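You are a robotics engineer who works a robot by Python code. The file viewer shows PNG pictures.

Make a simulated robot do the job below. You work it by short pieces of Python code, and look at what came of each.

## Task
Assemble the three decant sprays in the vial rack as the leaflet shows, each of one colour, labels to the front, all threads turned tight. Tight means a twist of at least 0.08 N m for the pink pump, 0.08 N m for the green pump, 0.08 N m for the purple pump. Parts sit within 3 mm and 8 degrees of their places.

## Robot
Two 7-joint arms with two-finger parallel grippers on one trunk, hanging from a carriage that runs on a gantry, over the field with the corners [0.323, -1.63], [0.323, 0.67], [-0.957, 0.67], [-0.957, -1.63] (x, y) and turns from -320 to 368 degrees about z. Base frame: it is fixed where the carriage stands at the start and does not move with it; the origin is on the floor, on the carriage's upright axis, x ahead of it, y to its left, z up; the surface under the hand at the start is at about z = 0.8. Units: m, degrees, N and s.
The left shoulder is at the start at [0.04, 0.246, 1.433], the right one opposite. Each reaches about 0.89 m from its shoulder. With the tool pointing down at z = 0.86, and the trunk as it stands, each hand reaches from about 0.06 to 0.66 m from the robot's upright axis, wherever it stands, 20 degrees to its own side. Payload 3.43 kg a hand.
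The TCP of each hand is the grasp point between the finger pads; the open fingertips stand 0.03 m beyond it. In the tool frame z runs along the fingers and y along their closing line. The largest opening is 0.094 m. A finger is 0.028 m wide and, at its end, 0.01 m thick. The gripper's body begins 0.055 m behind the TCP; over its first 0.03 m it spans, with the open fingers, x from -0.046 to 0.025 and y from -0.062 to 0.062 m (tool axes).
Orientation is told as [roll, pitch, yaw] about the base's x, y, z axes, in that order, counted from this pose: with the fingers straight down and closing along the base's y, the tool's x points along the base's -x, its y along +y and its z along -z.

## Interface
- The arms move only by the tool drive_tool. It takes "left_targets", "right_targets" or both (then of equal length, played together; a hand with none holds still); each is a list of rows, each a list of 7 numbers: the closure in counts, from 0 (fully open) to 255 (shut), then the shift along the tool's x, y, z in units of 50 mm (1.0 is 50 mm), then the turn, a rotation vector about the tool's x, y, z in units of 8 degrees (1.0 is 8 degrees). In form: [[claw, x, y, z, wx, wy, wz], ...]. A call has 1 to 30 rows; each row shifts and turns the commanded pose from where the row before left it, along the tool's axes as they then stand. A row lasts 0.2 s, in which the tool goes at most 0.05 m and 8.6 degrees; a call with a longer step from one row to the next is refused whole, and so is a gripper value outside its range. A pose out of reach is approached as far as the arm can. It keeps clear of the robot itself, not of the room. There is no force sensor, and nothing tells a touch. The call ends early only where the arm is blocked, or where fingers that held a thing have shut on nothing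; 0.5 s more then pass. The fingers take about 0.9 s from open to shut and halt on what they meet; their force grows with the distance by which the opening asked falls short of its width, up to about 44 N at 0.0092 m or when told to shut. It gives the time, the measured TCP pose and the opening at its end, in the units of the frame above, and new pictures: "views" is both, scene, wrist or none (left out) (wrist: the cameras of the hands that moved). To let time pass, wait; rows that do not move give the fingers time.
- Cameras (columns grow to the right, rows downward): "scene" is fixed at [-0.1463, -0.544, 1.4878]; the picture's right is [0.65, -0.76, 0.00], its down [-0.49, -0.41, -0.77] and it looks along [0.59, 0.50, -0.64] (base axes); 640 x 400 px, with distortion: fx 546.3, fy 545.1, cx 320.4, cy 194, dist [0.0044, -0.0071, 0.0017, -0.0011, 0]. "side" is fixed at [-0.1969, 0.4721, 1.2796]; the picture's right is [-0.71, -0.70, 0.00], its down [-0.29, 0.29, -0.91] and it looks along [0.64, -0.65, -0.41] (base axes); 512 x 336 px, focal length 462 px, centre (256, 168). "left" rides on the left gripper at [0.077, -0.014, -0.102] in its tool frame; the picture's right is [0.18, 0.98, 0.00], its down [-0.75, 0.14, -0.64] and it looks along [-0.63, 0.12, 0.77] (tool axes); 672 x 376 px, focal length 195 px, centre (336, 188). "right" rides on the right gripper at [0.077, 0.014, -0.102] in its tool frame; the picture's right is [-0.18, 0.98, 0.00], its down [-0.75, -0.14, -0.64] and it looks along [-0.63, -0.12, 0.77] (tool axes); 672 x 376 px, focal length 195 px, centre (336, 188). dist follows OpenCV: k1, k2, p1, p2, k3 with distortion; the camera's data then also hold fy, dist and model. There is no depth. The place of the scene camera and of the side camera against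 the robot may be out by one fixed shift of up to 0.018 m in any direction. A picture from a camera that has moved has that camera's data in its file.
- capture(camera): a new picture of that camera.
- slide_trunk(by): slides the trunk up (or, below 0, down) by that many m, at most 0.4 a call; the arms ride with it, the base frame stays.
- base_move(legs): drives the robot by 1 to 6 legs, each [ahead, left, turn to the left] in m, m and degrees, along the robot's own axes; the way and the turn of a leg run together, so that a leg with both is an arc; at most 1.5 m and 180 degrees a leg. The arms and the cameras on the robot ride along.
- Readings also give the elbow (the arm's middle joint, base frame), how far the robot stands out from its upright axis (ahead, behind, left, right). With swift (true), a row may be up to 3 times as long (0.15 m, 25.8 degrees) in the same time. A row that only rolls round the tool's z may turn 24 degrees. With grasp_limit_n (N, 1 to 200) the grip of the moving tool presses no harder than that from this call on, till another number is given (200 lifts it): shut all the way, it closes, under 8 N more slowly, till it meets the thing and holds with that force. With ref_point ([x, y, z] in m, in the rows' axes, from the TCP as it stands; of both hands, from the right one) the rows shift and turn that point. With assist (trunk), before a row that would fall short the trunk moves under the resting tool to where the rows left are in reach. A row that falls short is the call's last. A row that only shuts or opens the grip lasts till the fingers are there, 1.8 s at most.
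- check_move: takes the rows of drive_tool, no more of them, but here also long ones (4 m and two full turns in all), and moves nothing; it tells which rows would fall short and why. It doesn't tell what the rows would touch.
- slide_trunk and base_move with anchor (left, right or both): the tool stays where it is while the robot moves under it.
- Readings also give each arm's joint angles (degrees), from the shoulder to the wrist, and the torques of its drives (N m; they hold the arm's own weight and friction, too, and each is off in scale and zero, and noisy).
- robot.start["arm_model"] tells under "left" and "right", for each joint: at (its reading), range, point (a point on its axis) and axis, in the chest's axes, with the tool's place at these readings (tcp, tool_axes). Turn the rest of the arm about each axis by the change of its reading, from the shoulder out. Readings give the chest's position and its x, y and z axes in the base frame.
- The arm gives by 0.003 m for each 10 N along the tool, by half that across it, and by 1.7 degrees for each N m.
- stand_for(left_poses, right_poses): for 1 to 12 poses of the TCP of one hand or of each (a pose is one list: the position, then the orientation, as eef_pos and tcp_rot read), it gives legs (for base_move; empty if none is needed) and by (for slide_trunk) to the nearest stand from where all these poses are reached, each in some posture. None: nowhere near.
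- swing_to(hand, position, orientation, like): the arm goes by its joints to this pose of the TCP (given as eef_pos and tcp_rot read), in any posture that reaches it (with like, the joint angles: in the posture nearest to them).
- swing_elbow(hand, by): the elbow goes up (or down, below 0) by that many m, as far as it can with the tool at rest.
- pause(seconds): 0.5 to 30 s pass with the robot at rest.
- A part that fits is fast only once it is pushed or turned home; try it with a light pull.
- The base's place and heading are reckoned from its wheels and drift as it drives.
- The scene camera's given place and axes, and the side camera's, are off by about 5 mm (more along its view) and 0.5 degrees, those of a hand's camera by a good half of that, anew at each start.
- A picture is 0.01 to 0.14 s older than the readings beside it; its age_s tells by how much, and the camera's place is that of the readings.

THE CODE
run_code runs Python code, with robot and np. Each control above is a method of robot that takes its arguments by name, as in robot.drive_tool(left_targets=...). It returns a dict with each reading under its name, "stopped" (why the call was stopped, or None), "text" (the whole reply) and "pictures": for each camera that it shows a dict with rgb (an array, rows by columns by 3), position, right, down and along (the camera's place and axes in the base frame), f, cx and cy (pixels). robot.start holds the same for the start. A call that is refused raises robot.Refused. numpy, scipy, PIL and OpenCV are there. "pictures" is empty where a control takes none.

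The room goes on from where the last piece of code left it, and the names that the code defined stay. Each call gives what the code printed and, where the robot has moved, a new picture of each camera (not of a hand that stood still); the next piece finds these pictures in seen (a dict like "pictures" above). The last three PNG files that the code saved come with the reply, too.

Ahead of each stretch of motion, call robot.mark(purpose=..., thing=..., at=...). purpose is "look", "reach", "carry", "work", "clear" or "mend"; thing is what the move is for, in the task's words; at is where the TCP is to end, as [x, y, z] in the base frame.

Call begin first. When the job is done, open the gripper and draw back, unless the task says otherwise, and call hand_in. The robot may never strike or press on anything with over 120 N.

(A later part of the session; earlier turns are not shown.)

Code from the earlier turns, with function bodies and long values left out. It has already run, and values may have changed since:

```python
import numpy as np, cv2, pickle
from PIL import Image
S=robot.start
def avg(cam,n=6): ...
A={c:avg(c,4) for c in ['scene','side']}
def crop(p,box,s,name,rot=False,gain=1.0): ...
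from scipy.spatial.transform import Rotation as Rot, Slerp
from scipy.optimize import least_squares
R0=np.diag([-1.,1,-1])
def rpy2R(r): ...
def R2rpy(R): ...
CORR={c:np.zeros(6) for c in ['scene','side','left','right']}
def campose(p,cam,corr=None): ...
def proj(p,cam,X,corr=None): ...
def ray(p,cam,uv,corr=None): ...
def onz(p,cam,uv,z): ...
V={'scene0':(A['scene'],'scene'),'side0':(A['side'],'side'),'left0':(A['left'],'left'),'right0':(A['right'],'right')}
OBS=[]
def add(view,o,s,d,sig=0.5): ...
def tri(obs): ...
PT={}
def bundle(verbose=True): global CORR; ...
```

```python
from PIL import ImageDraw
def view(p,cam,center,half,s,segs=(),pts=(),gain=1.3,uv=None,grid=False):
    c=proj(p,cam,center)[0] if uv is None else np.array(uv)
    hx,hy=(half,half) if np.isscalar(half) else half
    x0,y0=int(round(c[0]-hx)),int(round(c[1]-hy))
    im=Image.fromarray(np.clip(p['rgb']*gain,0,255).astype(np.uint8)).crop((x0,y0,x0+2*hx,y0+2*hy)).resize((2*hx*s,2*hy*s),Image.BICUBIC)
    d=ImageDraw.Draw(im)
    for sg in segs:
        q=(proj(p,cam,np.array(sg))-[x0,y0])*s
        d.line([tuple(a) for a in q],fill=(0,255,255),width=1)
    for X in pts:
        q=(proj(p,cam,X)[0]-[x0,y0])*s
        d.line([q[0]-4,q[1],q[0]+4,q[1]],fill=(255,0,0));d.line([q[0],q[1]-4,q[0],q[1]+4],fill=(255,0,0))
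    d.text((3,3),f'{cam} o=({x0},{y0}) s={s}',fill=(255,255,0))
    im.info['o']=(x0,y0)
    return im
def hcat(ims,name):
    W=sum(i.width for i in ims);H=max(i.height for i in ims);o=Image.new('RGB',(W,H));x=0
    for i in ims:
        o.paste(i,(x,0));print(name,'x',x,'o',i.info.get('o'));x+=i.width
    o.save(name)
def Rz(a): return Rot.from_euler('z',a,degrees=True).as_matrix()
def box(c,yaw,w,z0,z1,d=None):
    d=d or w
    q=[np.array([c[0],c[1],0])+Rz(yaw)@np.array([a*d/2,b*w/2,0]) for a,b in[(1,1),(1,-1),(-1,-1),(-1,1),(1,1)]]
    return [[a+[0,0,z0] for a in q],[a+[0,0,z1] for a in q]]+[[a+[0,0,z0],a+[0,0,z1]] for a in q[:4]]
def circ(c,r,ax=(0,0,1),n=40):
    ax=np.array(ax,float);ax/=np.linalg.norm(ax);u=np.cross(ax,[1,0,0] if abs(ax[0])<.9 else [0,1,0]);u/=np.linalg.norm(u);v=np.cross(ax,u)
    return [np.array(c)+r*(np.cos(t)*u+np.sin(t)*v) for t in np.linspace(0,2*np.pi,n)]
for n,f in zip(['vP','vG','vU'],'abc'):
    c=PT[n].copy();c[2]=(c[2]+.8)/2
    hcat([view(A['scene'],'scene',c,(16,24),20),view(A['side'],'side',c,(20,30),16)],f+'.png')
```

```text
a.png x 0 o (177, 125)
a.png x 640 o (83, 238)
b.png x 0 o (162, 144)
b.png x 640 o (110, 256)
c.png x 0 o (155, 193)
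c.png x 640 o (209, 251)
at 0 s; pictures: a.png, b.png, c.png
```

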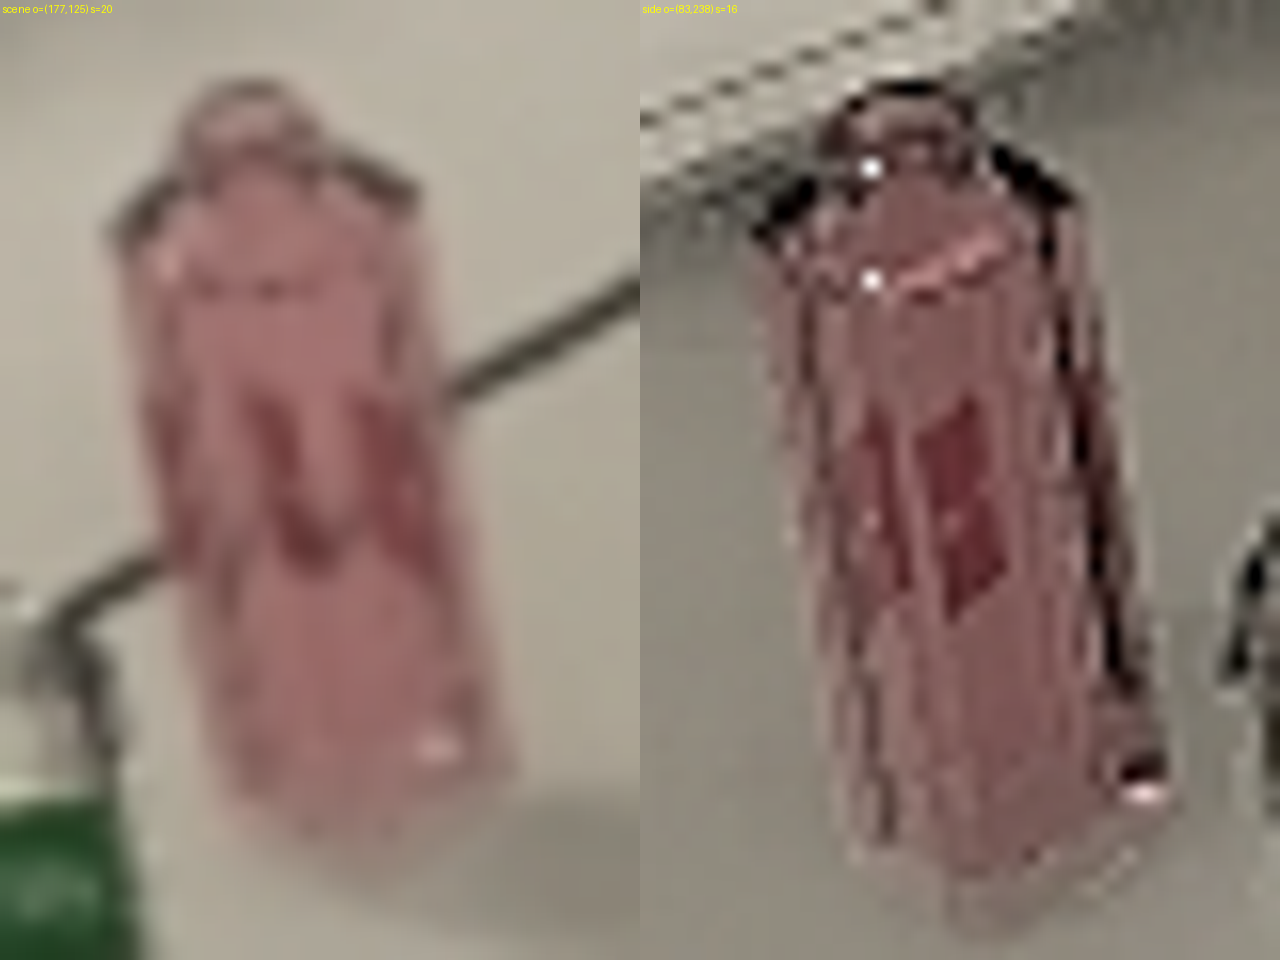

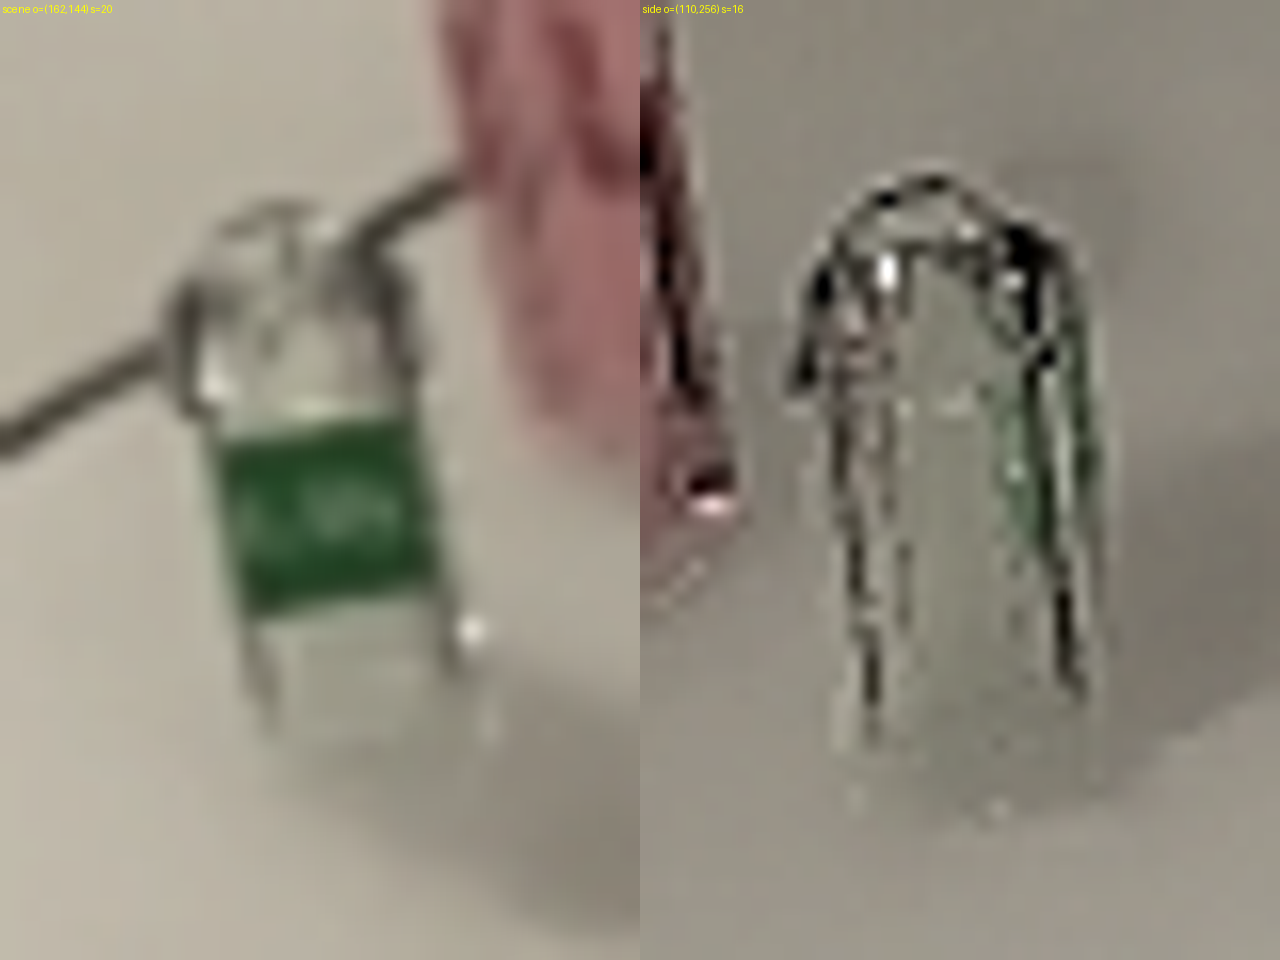

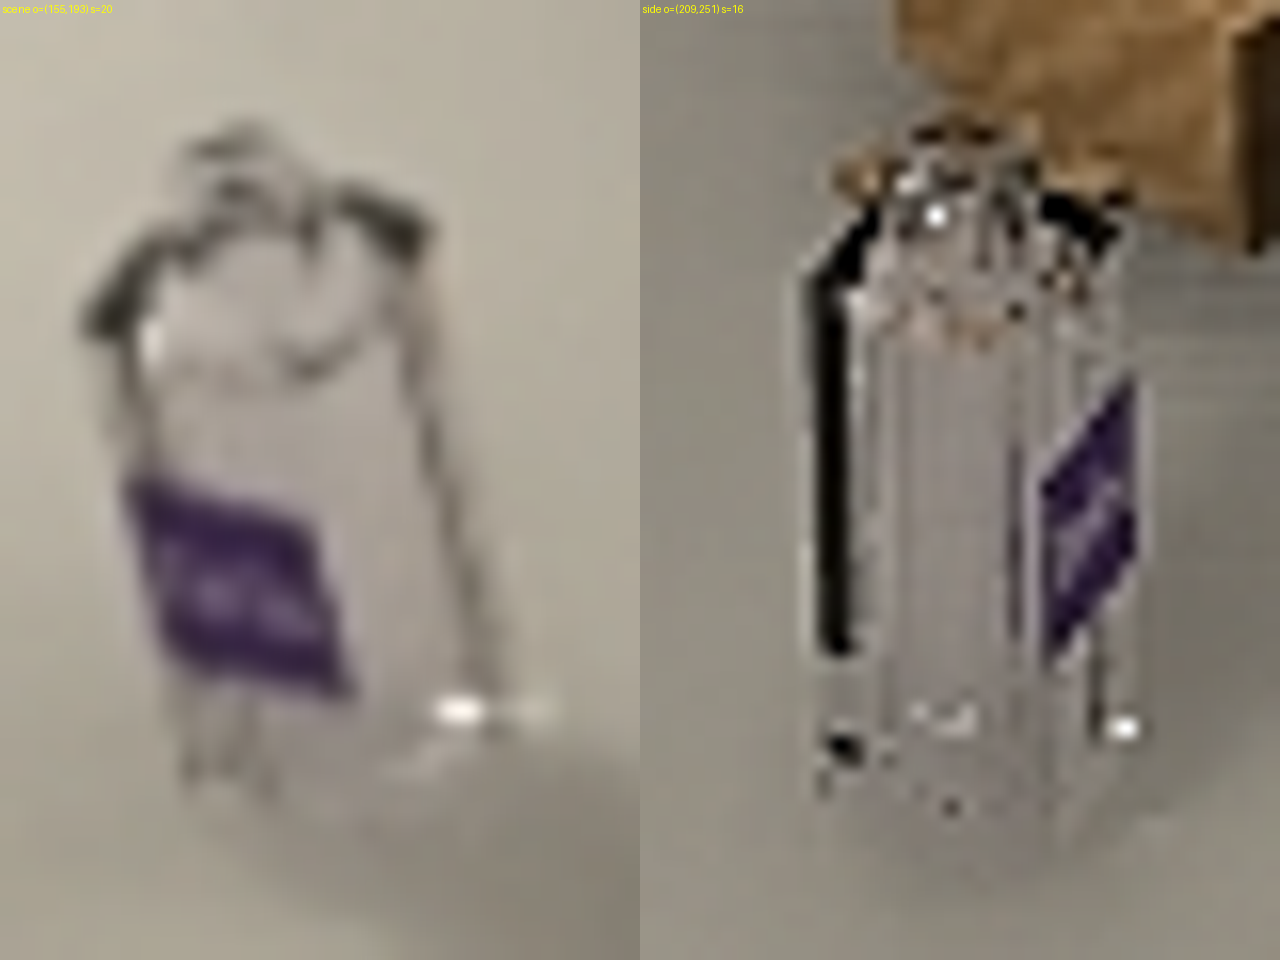

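```python
def uv(o,s,X,Y,dx=0): return np.array(o)+np.array([X-dx,Y])/s
sc,sd=A['scene'],A['side']
def ang(v): return np.degrees(np.arctan2(v[1],v[0]))
q=[onz(sc,'scene',uv((177,125),20,*a),.801) for a in[(225,800),(360,885),(522,775)]];print(q,ang(q[1]-q[0]),ang(q[2]-q[1]))
q=[onz(sd,'side',uv((83,238),16,*a,640),.801) for a in[(848,870),(980,948),(1180,840)]];print(q,ang(q[1]-q[0]),ang(q[2]-q[1]))
L=[tri([('scene0',uv((155,193),20,*a)),('side0',uv((209,251),16,*b,640))]) for a,b in[((120,470),(1040,487)),((315,520),(1133,372)),((358,703),(1138,548)),((165,660),(1045,665))]]
print(L,ang(L[1]-L[0]),ang(L[2]-L[3]),np.linalg.norm(L[1]-L[0]),np.mean(L,0)-PT['vU'])
q=[onz(sc,'scene',uv((162,144),20,*a),.835) for a in[(215,445),(412,418)]];print(q,ang(q[1]-q[0]))
q=[onz(sc,'scene',uv((162,144),20,*a),.815) for a in[(250,620),(440,578)]];print(q,ang(q[1]-q[0]))
AM=S['arm_model']
def fk(h,q,chest=np.array([0,0,1.4324]),full=False):
    m=AM[h];R=np.eye(3);t=np.zeros(3);pts=[]
    for i in range(7):
        a=np.array(m['axis'][i]);a=a/np.linalg.norm(a);p=np.array(m['point'][i])
        pts.append(R@p+t+chest)
        Ri=Rot.from_rotvec(a*np.radians(q[i]-m['at'][i])).as_matrix()
        t=t+R@(p-Ri@p);R=R@Ri
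    P=R@np.array(m['tcp'])+t+chest;RR=R@np.array(m['tool_axes']).T
    return (P,RR,pts) if full else (P,RR)
def ik(h,P,R,q0,chest=np.array([0,0,1.4324]),w=1e-4):
    lo,hi=np.array(AM[h]['range']).T
    def f(q):
        p,r=fk(h,q,chest);return np.concatenate([(p-P)*10,Rot.from_matrix(r@R.T).as_rotvec(),w*np.radians(q-q0)*10])
    s=least_squares(f,np.clip(q0,lo+1.1,hi-1.1),bounds=(lo+1,hi-1));e=f(s.x)
    return s.x,np.linalg.norm(e[:3])/10,np.degrees(np.linalg.norm(e[3:6]))
print(fk('left',np.zeros(7),full=True))
crop(A['left'],(160,110,500,290),4,'a.png',gain=1.6)
crop(A['right'],(170,110,520,290),4,'b.png',gain=1.6)
hcat([view(sc,'scene',S['right_eef_pos'],(70,90),5,gain=1.8),view(sd,'side',S['right_eef_pos'],(35,50),9,gain=1.8)],'c.png')
```

```text
[array([0.3742, 0.2297, 0.801 ]), array([0.3736, 0.2079, 0.801 ]), array([0.3966, 0.2097, 0.801 ])] -91.48082341346074 4.397485047562759
[array([0.3889, 0.2331, 0.801 ]), array([0.3692, 0.2296, 0.801 ]), array([0.3701, 0.2076, 0.801 ])] -169.91271464698724 -87.57675181681012
[array([0.2145, 0.0982, 0.8455]), array([0.2211, 0.0803, 0.8455]), array([0.221 , 0.0799, 0.8246]), array([0.2144, 0.0977, 0.8243])] -69.83363581284966 -69.62932027495381 0.019094229559831418 [-0.0121 -0.0046 -0.0367]
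[array([0.3262, 0.2101, 0.835 ]), array([0.3413, 0.1989, 0.835 ])] -36.5853695738539
[array([0.3249, 0.2084, 0.815 ]), array([0.3412, 0.1995, 0.815 ])] -28.775731113239612
(array([0.0401, 0.2461, 0.5424]), array([[-1.    , -0.0002,  0.    ],
       [-0.0002,  1.    , -0.    ],
       [-0.    , -0.    , -1.    ]]), [array([0.04  , 0.1732, 1.4324]), array([0.04  , 0.2462, 1.4324]), array([0.0401, 0.2462, 1.3307]), array([0.0713, 0.2462, 1.0936]), array([0.0401, 0.2461, 0.8106]), array([0.0401, 0.2461, 0.7324]), array([0.0401, 0.2461, 0.6774])])
c.png x 0 o (403, 39)
c.png x 700 o (283, 1)
at 0 s; pictures: a.png, b.png, c.png
```

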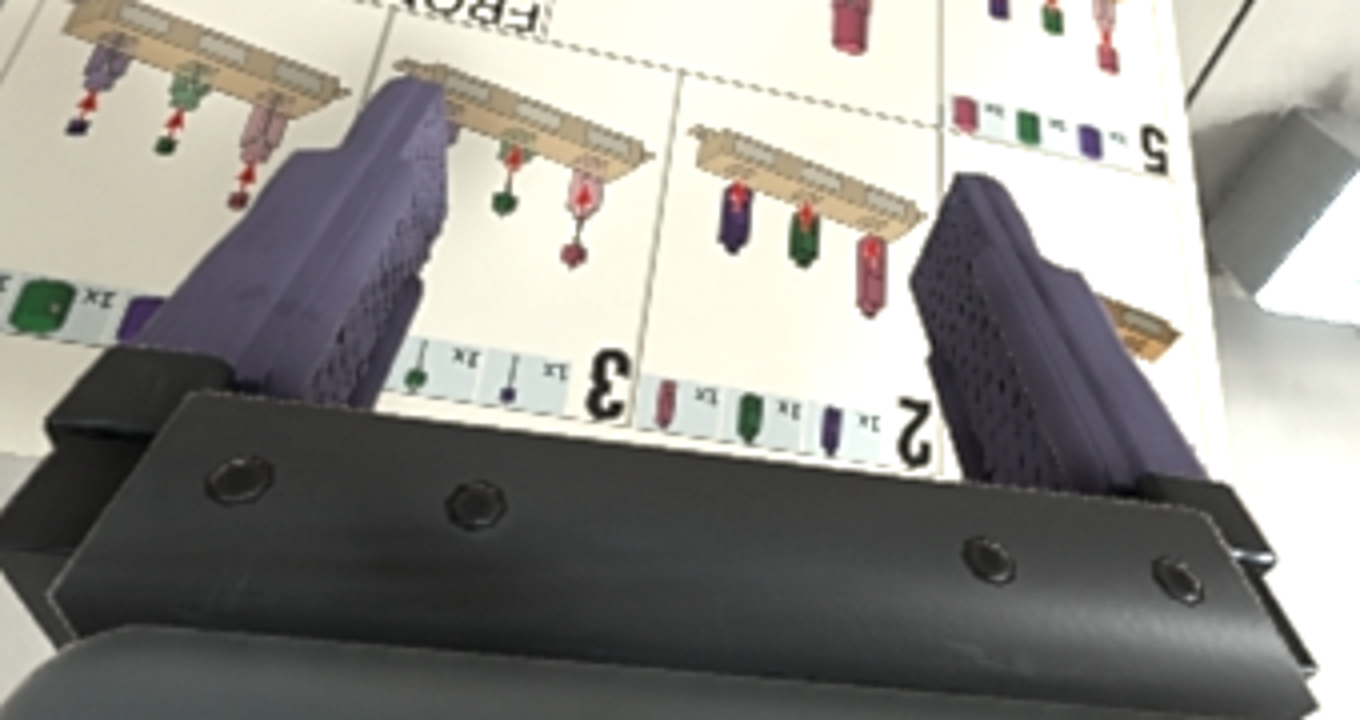

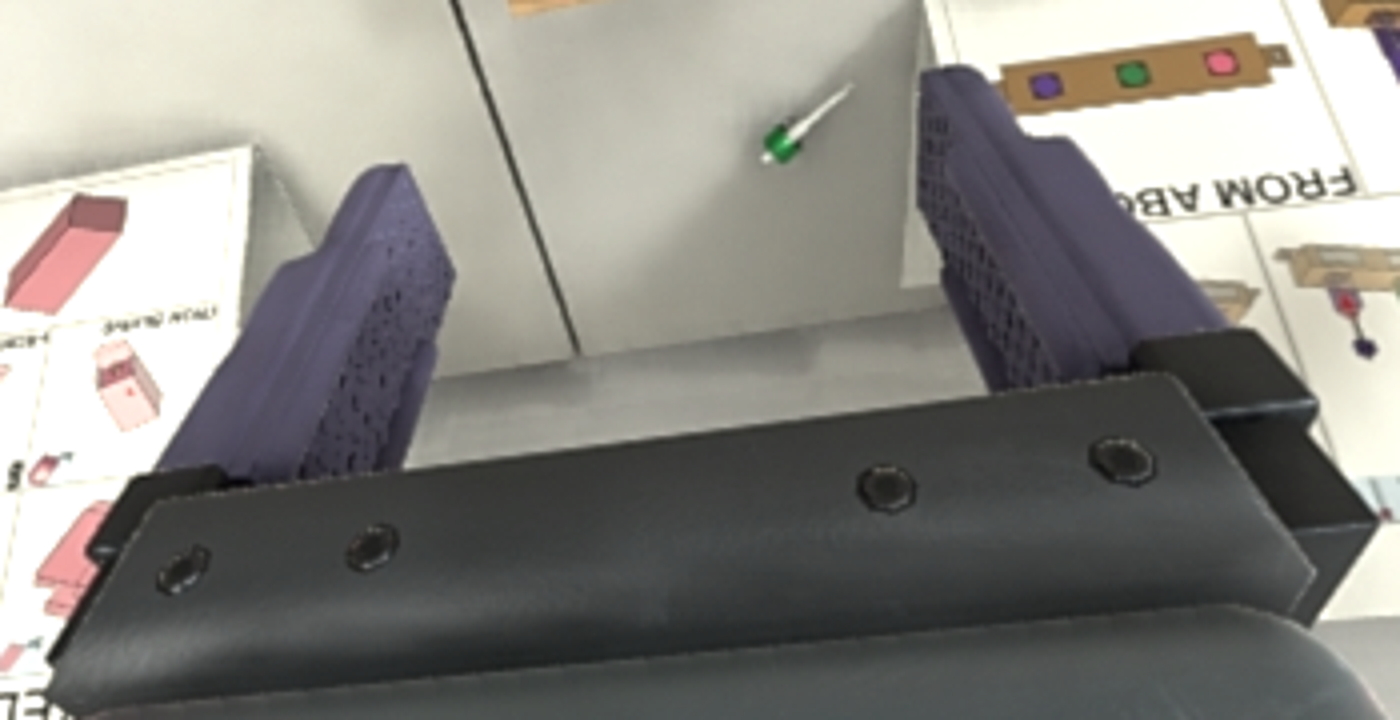

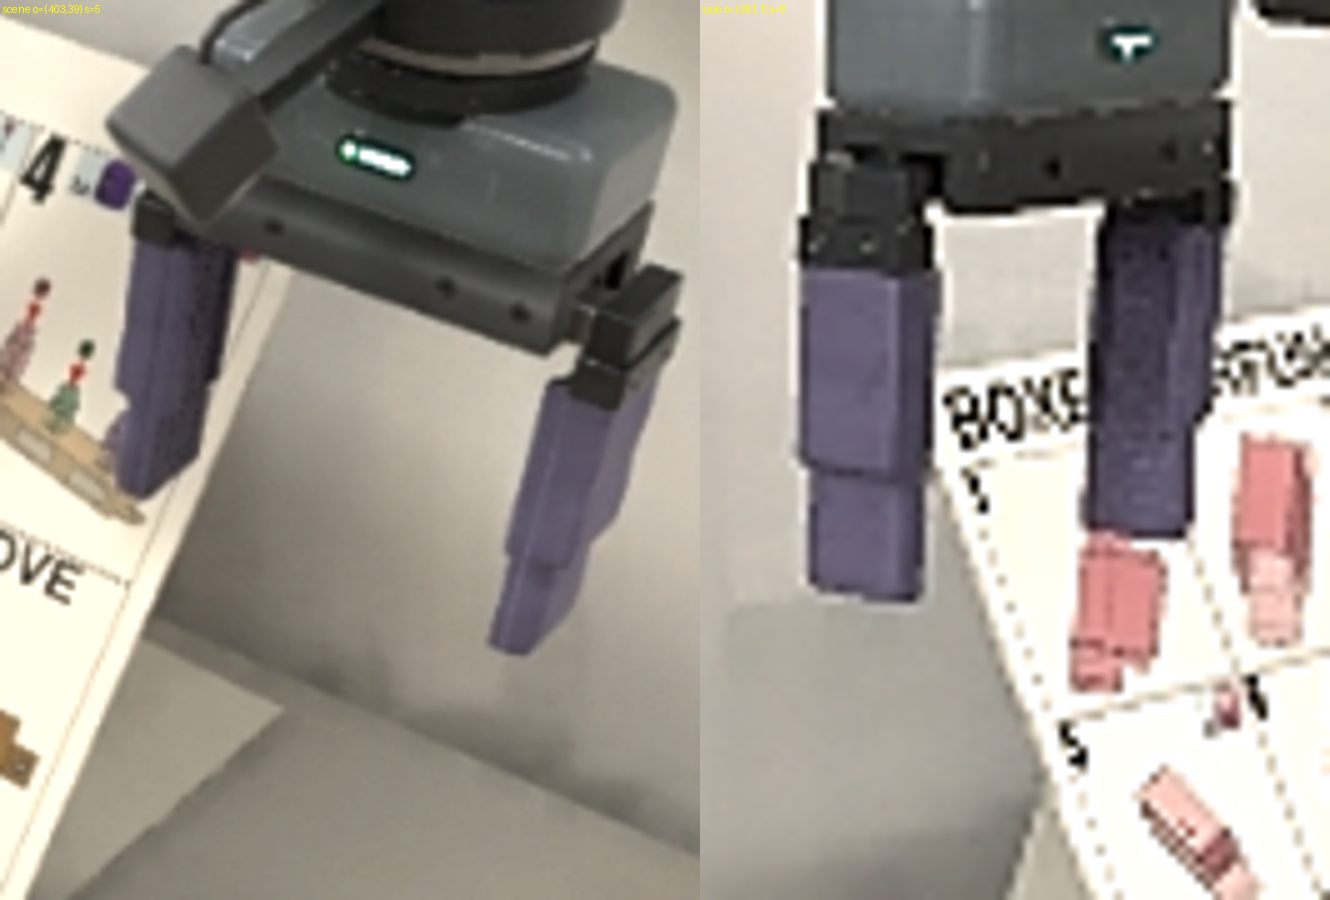

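```python
def fingers(P,R,w):
    segs=[]
    for s in(1,-1):
        segs.append([np.array(P)+R@np.array(a) for a in[(.014,s*w/2,0.005),(.014,s*w/2,.03),(-.014,s*w/2,.03),(-.014,s*w/2,0.005)]])
        segs.append([np.array(P)+R@np.array(a) for a in[(.014,s*w/2,.03),(.014,s*(w/2+.01),.03),(-.014,s*(w/2+.01),.03),(-.014,s*w/2,.03)]])
    return segs
fl=fingers(S['left_eef_pos'],R0,.094);fr=fingers(S['right_eef_pos'],R0,.094)
hcat([view(A['left'],'left',None,(100,40),7,fl,uv=(340,160),gain=1.6)],'a.png')
hcat([view(A['right'],'right',None,(100,40),7,fr,uv=(340,160),gain=1.6)],'b.png')
hcat([view(sc,'scene',np.array(S['right_eef_pos'])-[0,0,.01],(60,40),7,fr,gain=1.8),view(sd,'side',S['right_eef_pos'],(30,30),9,fr,gain=1.8),view(sc,'scene',np.array(S['left_eef_pos'])-[0,0,.01],(40,40),7,fl,gain=1.8)],'c.png')
for i in range(3):
    r=robot.capture(camera='right');print({k:v for k,v in r.items() if k not in('pictures','text')},r['pictures']['right']['position'])
```

```text
a.png x 0 o (240, 120)
b.png x 0 o (240, 120)
c.png x 0 o (411, 96)
c.png x 840 o (288, 21)
c.png x 1380 o (290, 1)
{'stopped': None, 'taken': ''} [ 0.3384 -0.3202  1.2074]
{'stopped': None, 'taken': ''} [ 0.3384 -0.3202  1.2074]
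{'stopped': None, 'taken': ''} [ 0.3384 -0.3202  1.2074]
at 0 s; pictures: a.png, b.png, c.png
```

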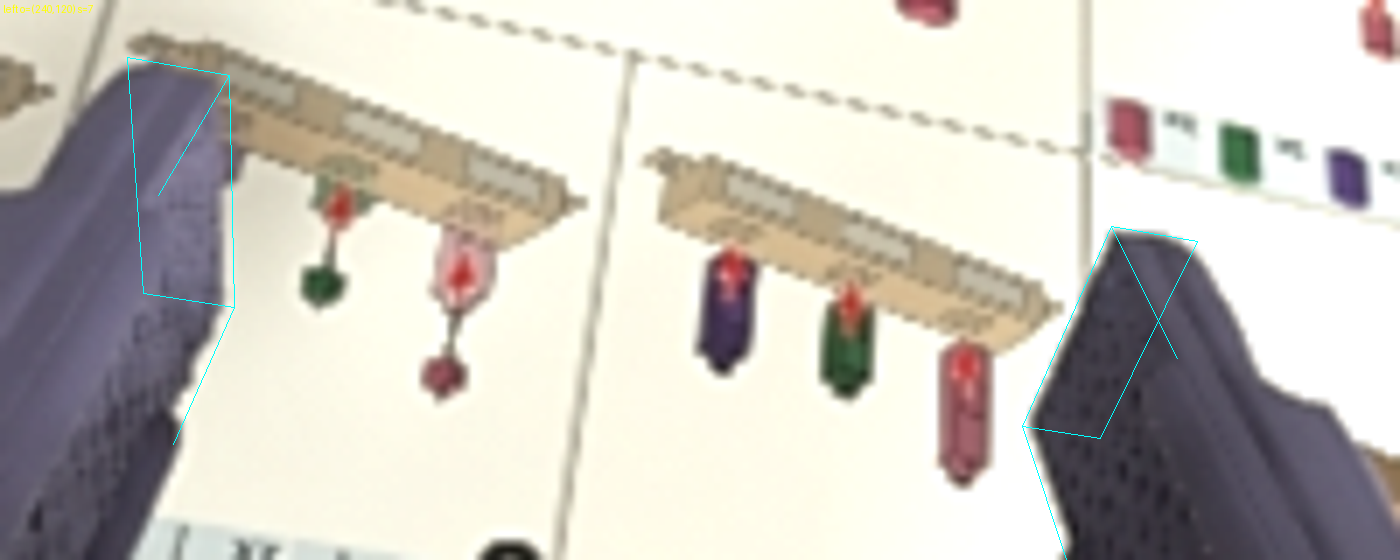

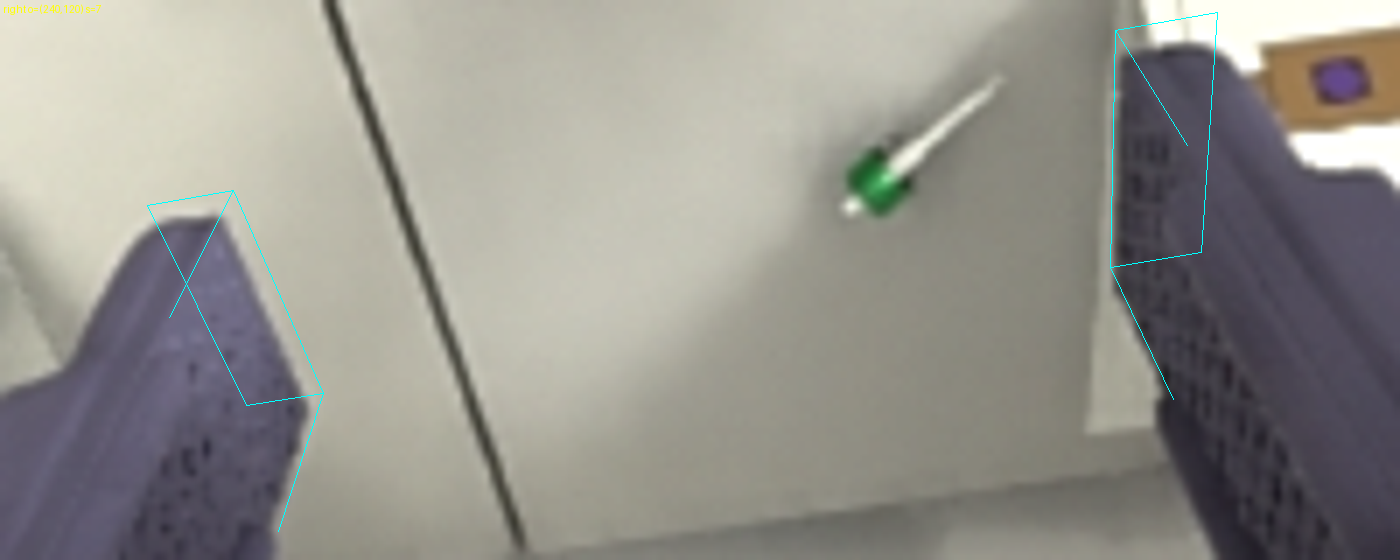

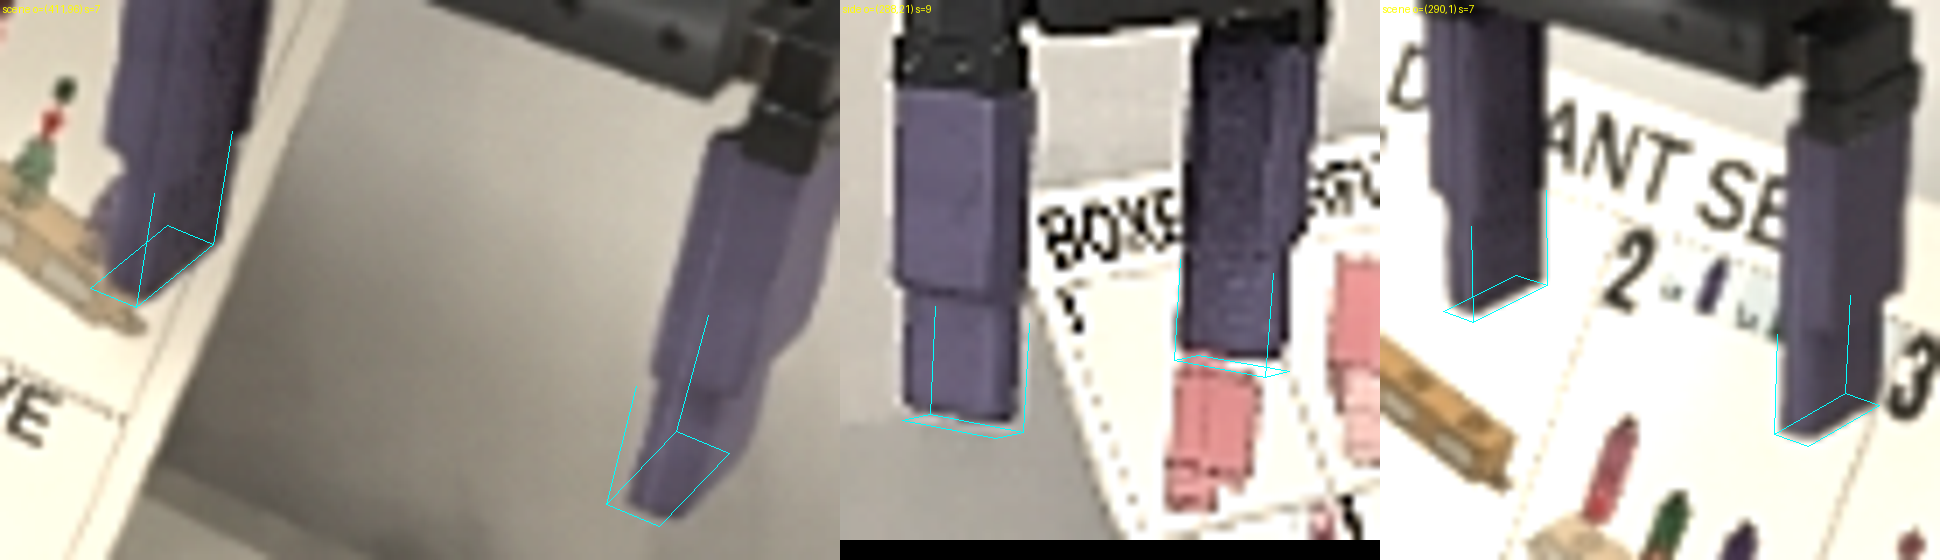

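```python
# known tool points: (view, hand pose P,R, sx, sy, opening, uv, sigma)
KN=[]
def kn(view,P,R,w,o,s,dx,lst,sig):
    for sx,sy,X,Y in lst: KN.append((view,np.array(P),R,sx,sy,w,uv(o,s,X,Y,dx),sig))
PL=np.array([0.5345,-0.0097,1.0949]);PR=np.array([0.4153,-0.3339,1.1048])
kn('left0',PL,R0,.094,(240,120),7,0,[(1,-1,228,78),(-1,-1,222,305),(1,1,1112,233),(-1,1,1030,422)],.5)
kn('right0',PR,R0,.094,(240,120),7,0,[(1,-1,221,216),(-1,-1,310,408),(1,1,1120,52),(-1,1,1115,285)],.5)
kn('scene0',PR,R0,.094,(411,96),7,0,[(1,1,145,304),(-1,1,217,241),(1,-1,626,506)],.8)
kn('side0',PR,R0,.094,(288,21),9,840,[(-1,-1,1183,352),(1,-1,1270,360)],.8)
kn('scene0',PL,R0,.094,(290,1),7,1380,[(1,1,1476,317),(-1,1,1546,285),(1,-1,1778,428)],.8)
FG=np.array([.014,0.,.03])
DV={}
def bundle(verbose=True,show=None):
    global FG
    names=sorted({o[1] for o in OBS if sum(q[1]==o[1] for q in OBS)>1})
    cams=['scene','side','left','right']
    X0=np.array([tri([(o[0],o[2]) for o in OBS if o[1]==n]) for n in names])
    byv={}
    for o in OBS:
        if o[1] in names: byv.setdefault(o[0],[]).append(o)
    hv=[v for v in byv if V[v][1] in('left','right')];nh=len(hv)
    def res(x,sh=False):
        corr={c:x[6*i:6*i+6] for i,c in enumerate(cams)};fg=x[24:27];dv=dict(zip(hv,x[27:27+3*nh].reshape(-1,3)));X=x[27+3*nh:].reshape(-1,3);r=[]
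        for v,os in byv.items():
            e=(proj(*V[v],X[[names.index(o[1]) for o in os]]-dv.get(v,0),corr)-np.array([o[2] for o in os]))
            if sh: print(v,'rms',np.sqrt((e**2).mean()).round(2),(dv[v]*1000).round(1) if v in dv else '',[(o[1],ee.round(1).tolist()) for o,ee in zip(os,e) if np.abs(ee).max()>0.9])
            r.append((e/np.array([o[3] for o in os])[:,None]).ravel())
        es=[]
        for v,P,R,sx,sy,w,u,sig in KN:
            e=proj(*V[v],P+R@np.array([sx*fg[0],sy*(w/2+fg[1]),fg[2]]),corr)[0]-u;es.append(e);r.append(e/sig)
        if sh: print('fingers',np.array(es).round(1).tolist(),fg)
        for c in cams:
            sp,sr=(0.010,np.radians(.5)) if c in('scene','side') else (0.0025,np.radians(.3))
            r.append(corr[c][:3]/sp);r.append(corr[c][3:]/sr)
        r.append((fg-[.014,0,.03])/.0005);r.append(x[27:27+3*nh]/.0005)
        return np.concatenate(r)
    x0=np.concatenate([np.concatenate([CORR[c] for c in cams]),FG,np.zeros(3*nh),X0.ravel()])
    s=least_squares(res,x0,loss='soft_l1',f_scale=2,x_scale=0.001)
    for i,c in enumerate(cams): CORR[c]=s.x[6*i:6*i+6]
    FG=s.x[24:27]
    for n,X in zip(names,s.x[27+3*nh:].reshape(-1,3)): PT[n]=X
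    res(s.x,True)
    for c in cams: print(c,CORR[c][:3]*1000,np.degrees(CORR[c][3:]))
    if verbose:
        for n in names:
            if show is None or n.startswith(tuple(show)): print(n,PT[n])
bundle()
CMD={'left':[np.array([0.5345,-0.009,1.0949]),R0.copy(),0.],'right':[np.array([0.416,-0.3339,1.1047]),R0.copy(),0.]}
LOG=[];LAST=dict(S)
def claw(w): return float(np.clip(255*(1-w/0.094),0,255))
def RY(yaw,pitch=0): return Rz(yaw)@Rot.from_euler('y',pitch,degrees=True).as_matrix()@R0
def plan(h,wps,v=0.04,w=8.0,blend=0.03,ease=True,start=None):
    # wps: (pos,R,claw); rounded corners, eased ends
    st=start or CMD[h]
    P=[st[0]];R=[st[1]];C=[st[2]]
    for p,r,c in wps:
        P.append(P[-1] if p is None else np.array(p,float));R.append(R[-1] if r is None else r);C.append(C[-1] if c is None else c)
    P=np.array(P);n=len(P)-1;sl=Slerp(np.arange(n+1),Rot.from_matrix(R))
    u=np.linspace(0,n,400*n+1);X=np.stack([np.interp(u,np.arange(n+1),P[:,k]) for k in range(3)],1)
    Ls=np.linalg.norm(np.diff(P,axis=0),axis=1)
    for i in range(1,n):
        if Ls[i-1]<1e-6 or Ls[i]<1e-6 or blend<=0: continue
        a=min(.45,blend/Ls[i-1]);b=min(.45,blend/Ls[i]);m=(u>=i-a)&(u<=i+b)
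        t=np.where(u[m]<i,(u[m]-(i-a))/a*.5,.5+(u[m]-i)/b*.5)[:,None]
        X[m]=(1-t)**2*(P[i]+a*(P[i-1]-P[i]))+2*t*(1-t)*P[i]+t**2*(P[i]+b*(P[i+1]-P[i]))
    RR=sl(u);da=np.degrees((RR[:-1].inv()*RR[1:]).magnitude())
    s=np.concatenate([[0],np.cumsum(np.maximum(np.linalg.norm(np.diff(X,axis=0),axis=1)/v,da/w)+1e-9)])
    T=s[-1]
    if ease and T>1.5:
        N=int(np.ceil(T+1.1));wt=np.ones(N);wt[0]=.5;wt[-1]=.4
    else: N=max(1,int(np.ceil(T-1e-3)));wt=np.ones(N)
    ts=np.cumsum(wt)/wt.sum()*T;us=np.clip(np.interp(ts,s,u),0,n);us[-1]=n
    return [(np.array([np.interp(a,u,X[:,k]) for k in range(3)]),sl(a).as_matrix(),float(np.interp(a,np.arange(n+1),C))) for a in us]
def torows(h,poses,start=None):
    p,R,_=start or CMD[h];rows=[]
    for q,Q,c in poses:
        d=R.T@(q-p)/.05;rv=np.degrees(Rot.from_matrix(R.T@Q).as_rotvec())/8
        rows.append([round(float(c),2)]+[round(float(a),6) for a in(*d,*rv)]);p,R=q,Q
    return rows
def report(h,r):
    e=np.array(r[h+'_eef_pos'])-CMD[h][0];er=np.degrees(Rot.from_matrix(rpy2R(r[h+'_tcp_rot'])@CMD[h][1].T).as_rotvec())
    print(h,'t',r['time'],'stop',r['stopped'],'pos',r[h+'_eef_pos'],'err mm',(e*1000).round(1),'rot',r[h+'_tcp_rot'],'erot',er.round(1),'w',r[h+'_gripper_width'],'\n   q',r[h+'_joint angles'],'tq',r[h+'_joint torques'],'chest z',r['chest position'][2])
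def run(h,poses,quiet=False,**kw):
    for i in range(0,len(poses),30):
        ps=poses[i:i+30]
        r=robot.drive_tool(**{h+'_targets':torows(h,ps)},**kw)
        CMD[h]=list(ps[-1]);LOG.append((h,list(CMD[h]),{k:v for k,v in r.items() if k!='pictures'}));LAST.update(r)
        if r['stopped']:
            report(h,r);print(r['text']);raise RuntimeError('stopped')
    if not quiet: report(h,r)
    return r
def go(h,wps,v=0.04,w=8.0,blend=.03,ease=True,**kw): return run(h,plan(h,wps,v,w,blend,ease),**kw)
def grip(h,c,**kw): return run(h,[(CMD[h][0],CMD[h][1],c)],**kw)
def check(h,wps):
    ps=[];p,R,c=CMD[h]
    for a,b,d in wps:
        p=p if a is None else np.array(a,float);R=R if b is None else b;c=c if d is None else d;ps.append((p,R,c))
    print(robot.check_move(**{h+'_targets':torows(h,ps)})['text'])
vp=PT['vP']
check('left',[([vp[0],vp[1],.945],RY(3),120),([vp[0],vp[1],.885],None,None),([vp[0],vp[1],.96],None,None),([.35,.1,.96],RY(-90),None),([.299,-.016,.94],RY(-180),None),([.299,-.016,.89],None,None),([.299,-.016,.96],None,None),([.332,.203,.93],RY(-123),None),([.332,.203,.865],None,None),([.332,.203,.96],None,None),([.299,-.092,.96],RY(-180),None),([.299,-.092,.87],None,None),([.23,.094,.96],RY(-160),None),([.23,.094,.875],None,None),([.299,-.167,.96],RY(-180),None),([.299,-.167,.88],None,None)])
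```

```text
scene0 rms 0.19  [('lBL', [-0.9, -0.3])]
side0 rms 0.11  []
right0 rms 0.25 [0.2 0.1 0.1] [('capG', [1.0, 0.3])]
left0 rms 0.12 [-0.1  0.1 -0.1] []
fingers [[-0.8, 0.2], [0.9, -0.1], [0.3, -0.3], [-0.3, 0.3], [-0.0, -0.2], [0.1, 0.3], [-0.1, 0.1], [-0.1, -0.6], [-0.0, -0.1], [0.3, 0.1], [-0.6, -0.5], [-0.3, -0.0], [-0.1, 0.8], [-0.1, 0.1], [0.0, -0.5], [0.4, 0.3]] [0.0135 0.0005 0.0299]
scene [ 7.9167 11.5922  7.79  ] [-0.2911  0.4763  0.2808]
side [2.6958 2.6881 4.5191] [ 0.033  -0.2129 -0.4305]
left [ 0.9176 -0.8949 -0.1157] [0.2022 0.1884 0.1905]
right [-0.0669 -0.8537  1.5806] [-0.2634  0.0614  0.2967]
butG [ 0.351  -0.0311  0.8108]
butP [ 0.3843 -0.111   0.8107]
butU [ 0.3797 -0.4061  0.8109]
capG [ 0.4468 -0.182   0.8321]
capP [0.2508 0.0014 0.8329]
capU [ 0.4435 -0.0191  0.8324]
h1BL [ 0.3109 -0.0032  0.8297]
h1BR [ 0.3112 -0.0266  0.8292]
h1FL [ 0.287  -0.004   0.8297]
h1FR [ 0.2869 -0.0278  0.8298]
h2BL [ 0.3104 -0.0789  0.8301]
h2BR [ 0.3102 -0.1026  0.8302]
h2FL [ 0.2863 -0.079   0.8302]
h2FR [ 0.2863 -0.1028  0.8304]
h3BL [ 0.3111 -0.1545  0.8296]
h3BR [ 0.3102 -0.1774  0.83  ]
h3FL [ 0.2863 -0.1535  0.8304]
h3FR [ 0.2861 -0.1772  0.8302]
lBL [0.5084 0.202  0.8064]
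lBR [ 0.4916 -0.215   0.8045]
lG [ 0.5265 -0.1332  0.8601]
lP [ 0.5284 -0.0945  0.8598]
lU [ 0.5246 -0.1721  0.8599]
rBL [0.3269 0.0189 0.8288]
rBR [ 0.3254 -0.1999  0.8291]
rFL [0.271  0.018  0.8302]
rFR [ 0.271  -0.2004  0.8313]
s1 [ 0.423  -0.2749  0.8802]
s2 [ 0.4226 -0.3246  0.88  ]
stemG [ 0.5675 -0.3042  0.81  ]
stemP [ 0.4226 -0.374   0.8999]
tipG [ 0.5311 -0.2527  0.8106]
tipU [ 0.3246 -0.2996  0.8093]
vG [0.3324 0.2026 0.859 ]
vP [0.3837 0.2173 0.8841]
vU [0.2302 0.0939 0.8717]
left hand would fall short: row 4, 5, 6, 7, 8, 9, 10, 15, 16 (row 4: the arm would meet the robot's body; short by 0.114 m and 87.0 degrees; another posture of the arm reaches the last pose; with assist the robot looks for a place from which the rows are in reach)
at 0 s; pictures: scene, side
```

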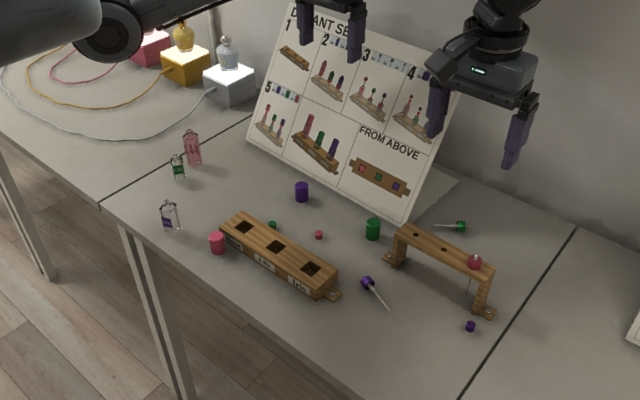

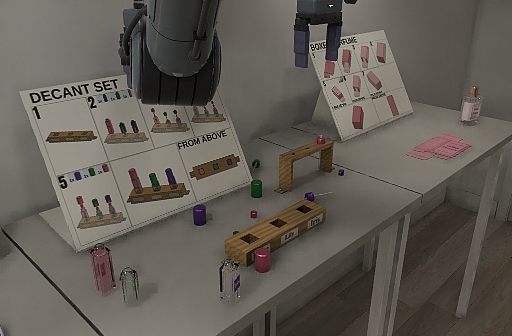

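```python
def ikq(h,P,R,q0,j,val,chest=np.array([0,0,1.4324])):
    lo,hi=np.array(AM[h]['range']).T
    def f(q):
        p,r=fk(h,q,chest);return np.concatenate([(p-P)*10,Rot.from_matrix(r@R.T).as_rotvec(),[np.radians(q[j]-val)]])
    s=least_squares(f,np.clip(q0,lo+1.1,hi-1.1),bounds=(lo+1,hi-1));return s.x,np.linalg.norm(f(s.x))
for P,yaw in[([.384,.217,.945],3),([.299,-.016,.94],0),([.299,-.167,.94],0),([.23,.094,.94],0)]:
    q=np.array(S['left_joint angles']);print(P)
    for v in[-10,-20,-30,-45,-60,-75]:
        q,e=ikq('left',np.array(P),RY(yaw),q,2,v);print(' ',q.round(0),round(e,3),fk('left',q,full=True)[2][3])
check('left',[([vp[0],vp[1],.945],RY(3),120),([vp[0],vp[1],.885],None,None),([vp[0],vp[1],.96],None,None),(None,RY(-90),None),(None,RY(-170),None)])
check('left',[([vp[0],vp[1],.945],RY(3),120),([vp[0],vp[1],.885],None,None),([vp[0],vp[1],.96],None,None),([.299,-.016,.94],None,None)])
import inspect
print([a for a in dir(robot) if not a.startswith('_')])
```

```text
[0.384, 0.217, 0.945]
  [  -7.    4.  -10.  109.   14. -102.   -0.] 0.0 [0.0291 0.2654 1.0929]
  [  -4.   11.  -20.  108.   40. -104.  -15.] 0.0 [0.0475 0.2977 1.0962]
  [   2.   16.  -30.  105.   62. -107.  -27.] 0.0 [0.0759 0.3265 1.1037]
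  [  10.   24.  -44.  101.   83. -114.  -35.] 0.02 [0.1197 0.3618 1.1225]
  [  16.   28.  -56.  102.   83. -114.  -26.] 0.144 [0.1425 0.3818 1.1376]
  [  22.   31.  -68.  102.   83. -114.  -17.] 0.263 [0.167  0.3964 1.1548]
[0.299, -0.016, 0.94]
  [  -8.  -22.  -12.   96.  -83. -112.   92.] 0.038 [0.0261 0.1134 1.1195]
  [  -8.  -15.  -20.   99.  -70. -108.   87.] 0.0 [0.0258 0.1496 1.1065]
  [  -7.   -6.  -30.  102.  -43. -103.   72.] 0.0 [0.0264 0.1938 1.0965]
  [  -3.    3.  -45.  105.   -1. -101.   46.] 0.0 [0.045  0.2399 1.0923]
  [   5.    7.  -60.  103.   39. -103.   21.] 0.0 [0.0874 0.2586 1.0957]
  [  17.    7.  -75.   98.   74. -109.    1.] 0.0 [0.1466 0.2587 1.1095]
[0.299, -0.167, 0.94]
  [  7. -22. -28.  74. -74. -94. 106.] 0.395 [0.1044 0.1057 1.1293]
  [  8. -22. -31.  73. -72. -96. 107.] 0.258 [0.1104 0.1041 1.1314]
  [ 10. -22. -35.  71. -71. -98. 111.] 0.125 [0.1191 0.1025 1.1343]
  [  9. -18. -45.  76. -48. -98.  95.] 0.0 [0.1138 0.1204 1.125 ]
  [ 10. -14. -60.  80.  13. -97.  48.] 0.0 [0.1092 0.1398 1.1167]
  [  18.  -22.  -74.   64.   82. -100.   -7.] 0.039 [0.1395 0.0914 1.1462]
[0.23, 0.094, 0.94]
  [ -26.   -8.  -10.  120.  -65. -102.   70.] 0.0 [-0.0791  0.1952  1.1178]
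  [-25.   3. -20. 122. -39. -99.  58.] 0.0 [-0.0791  0.2541  1.1138]
  [-23.  12. -30. 123. -14. -98.  46.] 0.0 [-0.0656  0.3001  1.1135]
  [-16.  21. -45. 123.  20. -98.  28.] 0.0 [-0.0265  0.3442  1.1135]
  [  -5.   25.  -60.  121.   49. -100.   14.] 0.0 [0.0259 0.3667 1.1145]
  [   7.   27.  -75.  119.   73. -104.    4.] 0.0 [0.0849 0.3755 1.1209]
left hand would fall short: row 4, 5 (row 4: the arm would meet the robot's body; short by 0.0 m and 91.0 degrees; another posture of the arm reaches the last pose; with assist the robot looks for a place from which the rows are in reach)
every row is in reach
['Refused', 'start']
at 0 s; pictures: scene, side
```

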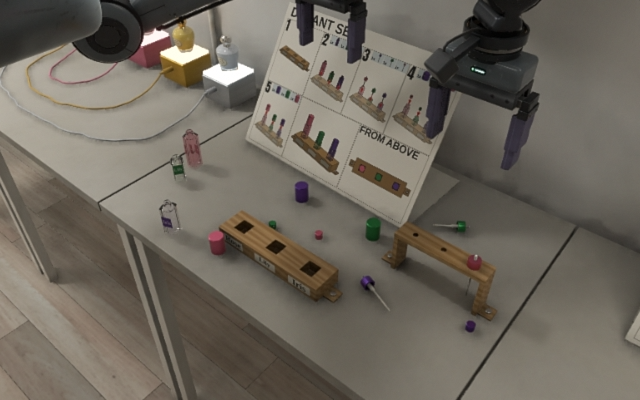

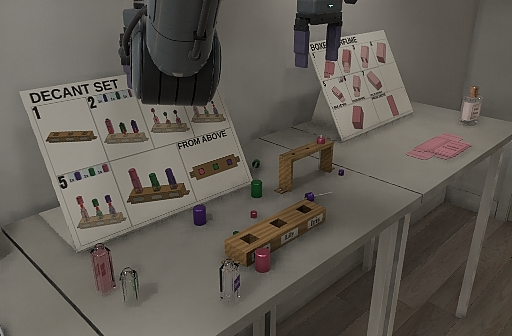

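```python
for P,yaw in[([.384,.217,.96],3),([.384,.217,.885],3),([.299,-.016,.94],0),([.299,-.167,.94],0),([.299,-.167,.88],0),([.23,.094,.94],0)]:
    q=np.array([60,60,-80,100,70,-20,0.]);print(P)
    for v in[30,45,60,75,90]:
        q,e=ikq('left',np.array(P),RY(yaw),q,0,v);print(' ',q.round(0),round(e,3),fk('left',q,full=True)[2][3])
print('right')
for P,yaw in[([.384,.217,.96],3),([.299,-.016,.99],0),([.299,-.016,.91],0),([.299,-.167,.98],0),([.299,-.167,.89],0),([.42,-.374,.92],0)]:
    q=np.array(S['right_joint angles']);print(P)
    for v in[45,60,75,90]:
        q,e=ikq('right',np.array(P),RY(yaw),q,0,v);print(' ',q.round(0),round(e,3),fk('right',q,full=True)[2][3])
```

```text
[0.384, 0.217, 0.96]
  [  21.   32.  -64.  105.   83. -114.  -19.] 0.251 [0.1596 0.4    1.1535]
  [  31.   35.  -82.  107.   83. -114.   -6.] 0.412 [0.1966 0.4145 1.1816]
  [  42.   36.  -99.  108.   83. -114.    7.] 0.562 [0.2326 0.4184 1.211 ]
  [  52.   34. -115.  110.   83. -114.   18.] 0.709 [0.2653 0.4127 1.2393]
  [  60.   31. -128.  112.   83. -114.   29.] 0.862 [0.2935 0.3996 1.2651]
[0.384, 0.217, 0.885]
  [ 30.  38. -56.  91. -78. -43. 128.] 0.0 [0.1969 0.4332 1.1954]
  [ 45.  42. -80.  93. -69. -33. 135.] 0.0 [0.2376 0.4483 1.2429]
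  [  60.   41. -102.   95.  -60.  -25.  143.] 0.0 [0.2758 0.4452 1.289 ]
  [  75.   35. -125.   97.  -48.  -17.  152.] 0.0 [0.3164 0.4218 1.3401]
  [  87.   25. -146.   99.  -33.  -10.  163.] 0.05 [0.3538 0.3711 1.3914]
[0.299, -0.016, 0.94]
  [  26.    7.  -87.   95.   83. -114.    3.] 0.102 [0.1895 0.2592 1.127 ]
  [  33.    8.  -98.   97.   83. -114.   13.] 0.292 [0.2207 0.261  1.1445]
  [  40.    7. -110.   99.   83. -114.   24.] 0.482 [0.2508 0.2573 1.1655]
  [  47.    5. -121.  101.   83. -114.   35.] 0.671 [0.2779 0.2476 1.1891]
  [  53.    2. -131.  103.   83. -114.   45.] 0.863 [0.3003 0.2326 1.2137]
[0.299, -0.167, 0.94]
  [  23.  -22.  -80.   61.   83. -108.   -4.] 0.173 [0.1618 0.0907 1.1554]
  [  27.  -22.  -88.   60.   83. -114.    1.] 0.375 [0.1806 0.0903 1.1647]
  [  30.  -20.  -95.   63.   83. -114.    7.] 0.598 [0.1916 0.099  1.1658]
  [  34.  -18. -104.   69.   83. -114.   16.] 0.826 [0.2096 0.1118 1.1699]
  [  39.  -17. -114.   75.   83. -114.   26.] 1.049 [0.2312 0.1207 1.1806]
[0.299, -0.167, 0.88]
  [ 30. -16. -66.  55. -71. -68. 134.] 0.0 [0.21   0.1247 1.1639]
  [ 45. -18. -90.  54. -73. -42. 155.] 0.0 [0.2619 0.1142 1.2108]
  [  59.  -22. -114.   58.  -65.  -18.  171.] 0.019 [0.2942 0.0927 1.2663]
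  [  66.  -22. -122.   62.  -57.   -7.  171.] 0.216 [0.31   0.0946 1.2914]
  [  71.  -22. -128.   67.  -49.   -1.  171.] 0.421 [0.3217 0.0964 1.3142]
[0.23, 0.094, 0.94]
  [  27.   27.  -99.  117.   83. -112.   14.] 0.124 [0.1776 0.3741 1.1487]
  [  38.   25. -113.  117.   83. -113.   26.] 0.252 [0.2253 0.361  1.1712]
  [  47.   20. -128.  119.   83. -112.   39.] 0.394 [0.266  0.3407 1.1963]
  [  56.   15. -143.  122.   83. -107.   55.] 0.549 [0.3014 0.3134 1.2252]
  [  59.   12. -146.  123.   83. -108.   60.] 0.725 [0.3129 0.3011 1.2367]
right
[0.384, 0.217, 0.96]
  [ 45. -22. -65.  47. -73. -56. 133.] 0.123 [ 0.265  -0.093   1.2283]
  [ 59. -22. -89.  49. -71. -29. 151.] 0.13 [ 0.3    -0.0903  1.2781]
  [  72.  -22. -110.   57.  -61.   -7.  167.] 0.182 [ 0.3247 -0.0921  1.3276]
  [  78.  -22. -120.   62.  -52.    2.  171.] 0.307 [ 0.3347 -0.094   1.3565]
[0.299, -0.016, 0.99]
  [ 50.  23. -83. 112. -83. -37. 171.] 0.208 [ 0.2921 -0.3496  1.2286]
  [ 59.  19. -91. 108. -83. -28. 171.] 0.149 [ 0.3235 -0.3267  1.2624]
  [  72.   18. -105.  110.  -70.  -19.  171.] 0.206 [ 0.3527 -0.3213  1.3213]
  [  84.   15. -120.  112.  -54.  -13.  171.] 0.288 [ 0.3708 -0.3079  1.3825]
[0.299, -0.016, 0.91]
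  [ 45.  15. -86.  95. -83. -43. 165.] 0.017 [ 0.2801 -0.3058  1.1988]
  [  59.   14. -104.   97.  -71.  -32.  171.] 0.028 [ 0.3259 -0.2958  1.2548]
  [  71.   11. -119.  100.  -56.  -21.  171.] 0.135 [ 0.3553 -0.2848  1.3104]
  [  81.    7. -132.  103.  -41.  -14.  171.] 0.27 [ 0.372  -0.2646  1.3602]
[0.299, -0.167, 0.98]
  [ 47.  45. -78. 122. -83. -36. 160.] 0.077 [ 0.2335 -0.4646  1.2575]
  [ 60.  42. -94. 121. -80. -31. 167.] 0.0 [ 0.2763 -0.4478  1.2935]
  [  75.   39. -112.  122.  -68.  -27.  171.] 0.0 [ 0.3099 -0.4352  1.3477]
  [  89.   33. -131.  124.  -52.  -21.  171.] 0.048 [ 0.3363 -0.4118  1.4084]
[0.299, -0.167, 0.89]
  [ 45.  40. -89. 107. -70. -40. 149.] 0.0 [ 0.238  -0.4404  1.2354]
  [  60.   38. -109.  108.  -60.  -34.  155.] 0.0 [ 0.2831 -0.4295  1.2805]
  [  75.   30. -130.  109.  -48.  -27.  164.] 0.0 [ 0.3302 -0.394   1.334 ]
  [  86.   20. -146.  111.  -34.  -20.  171.] 0.082 [ 0.362  -0.3435  1.3817]
[0.42, -0.374, 0.92]
  [ 45.  57. -71.  89. -68. -22. 113.] 0.0 [ 0.1946 -0.5147  1.2919]
  [ 60.  58. -93.  90. -61. -16. 119.] 0.0 [ 0.2174 -0.517   1.3278]
  [  75.   56. -116.   92.  -52.  -10.  125.] 0.0 [ 0.2431 -0.5105  1.3639]
  [  90.   48. -141.   94.  -39.   -3.  134.] 0.0 [ 0.2794 -0.4868  1.4082]
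at 0 s; pictures: none, as the robot has not moved
```

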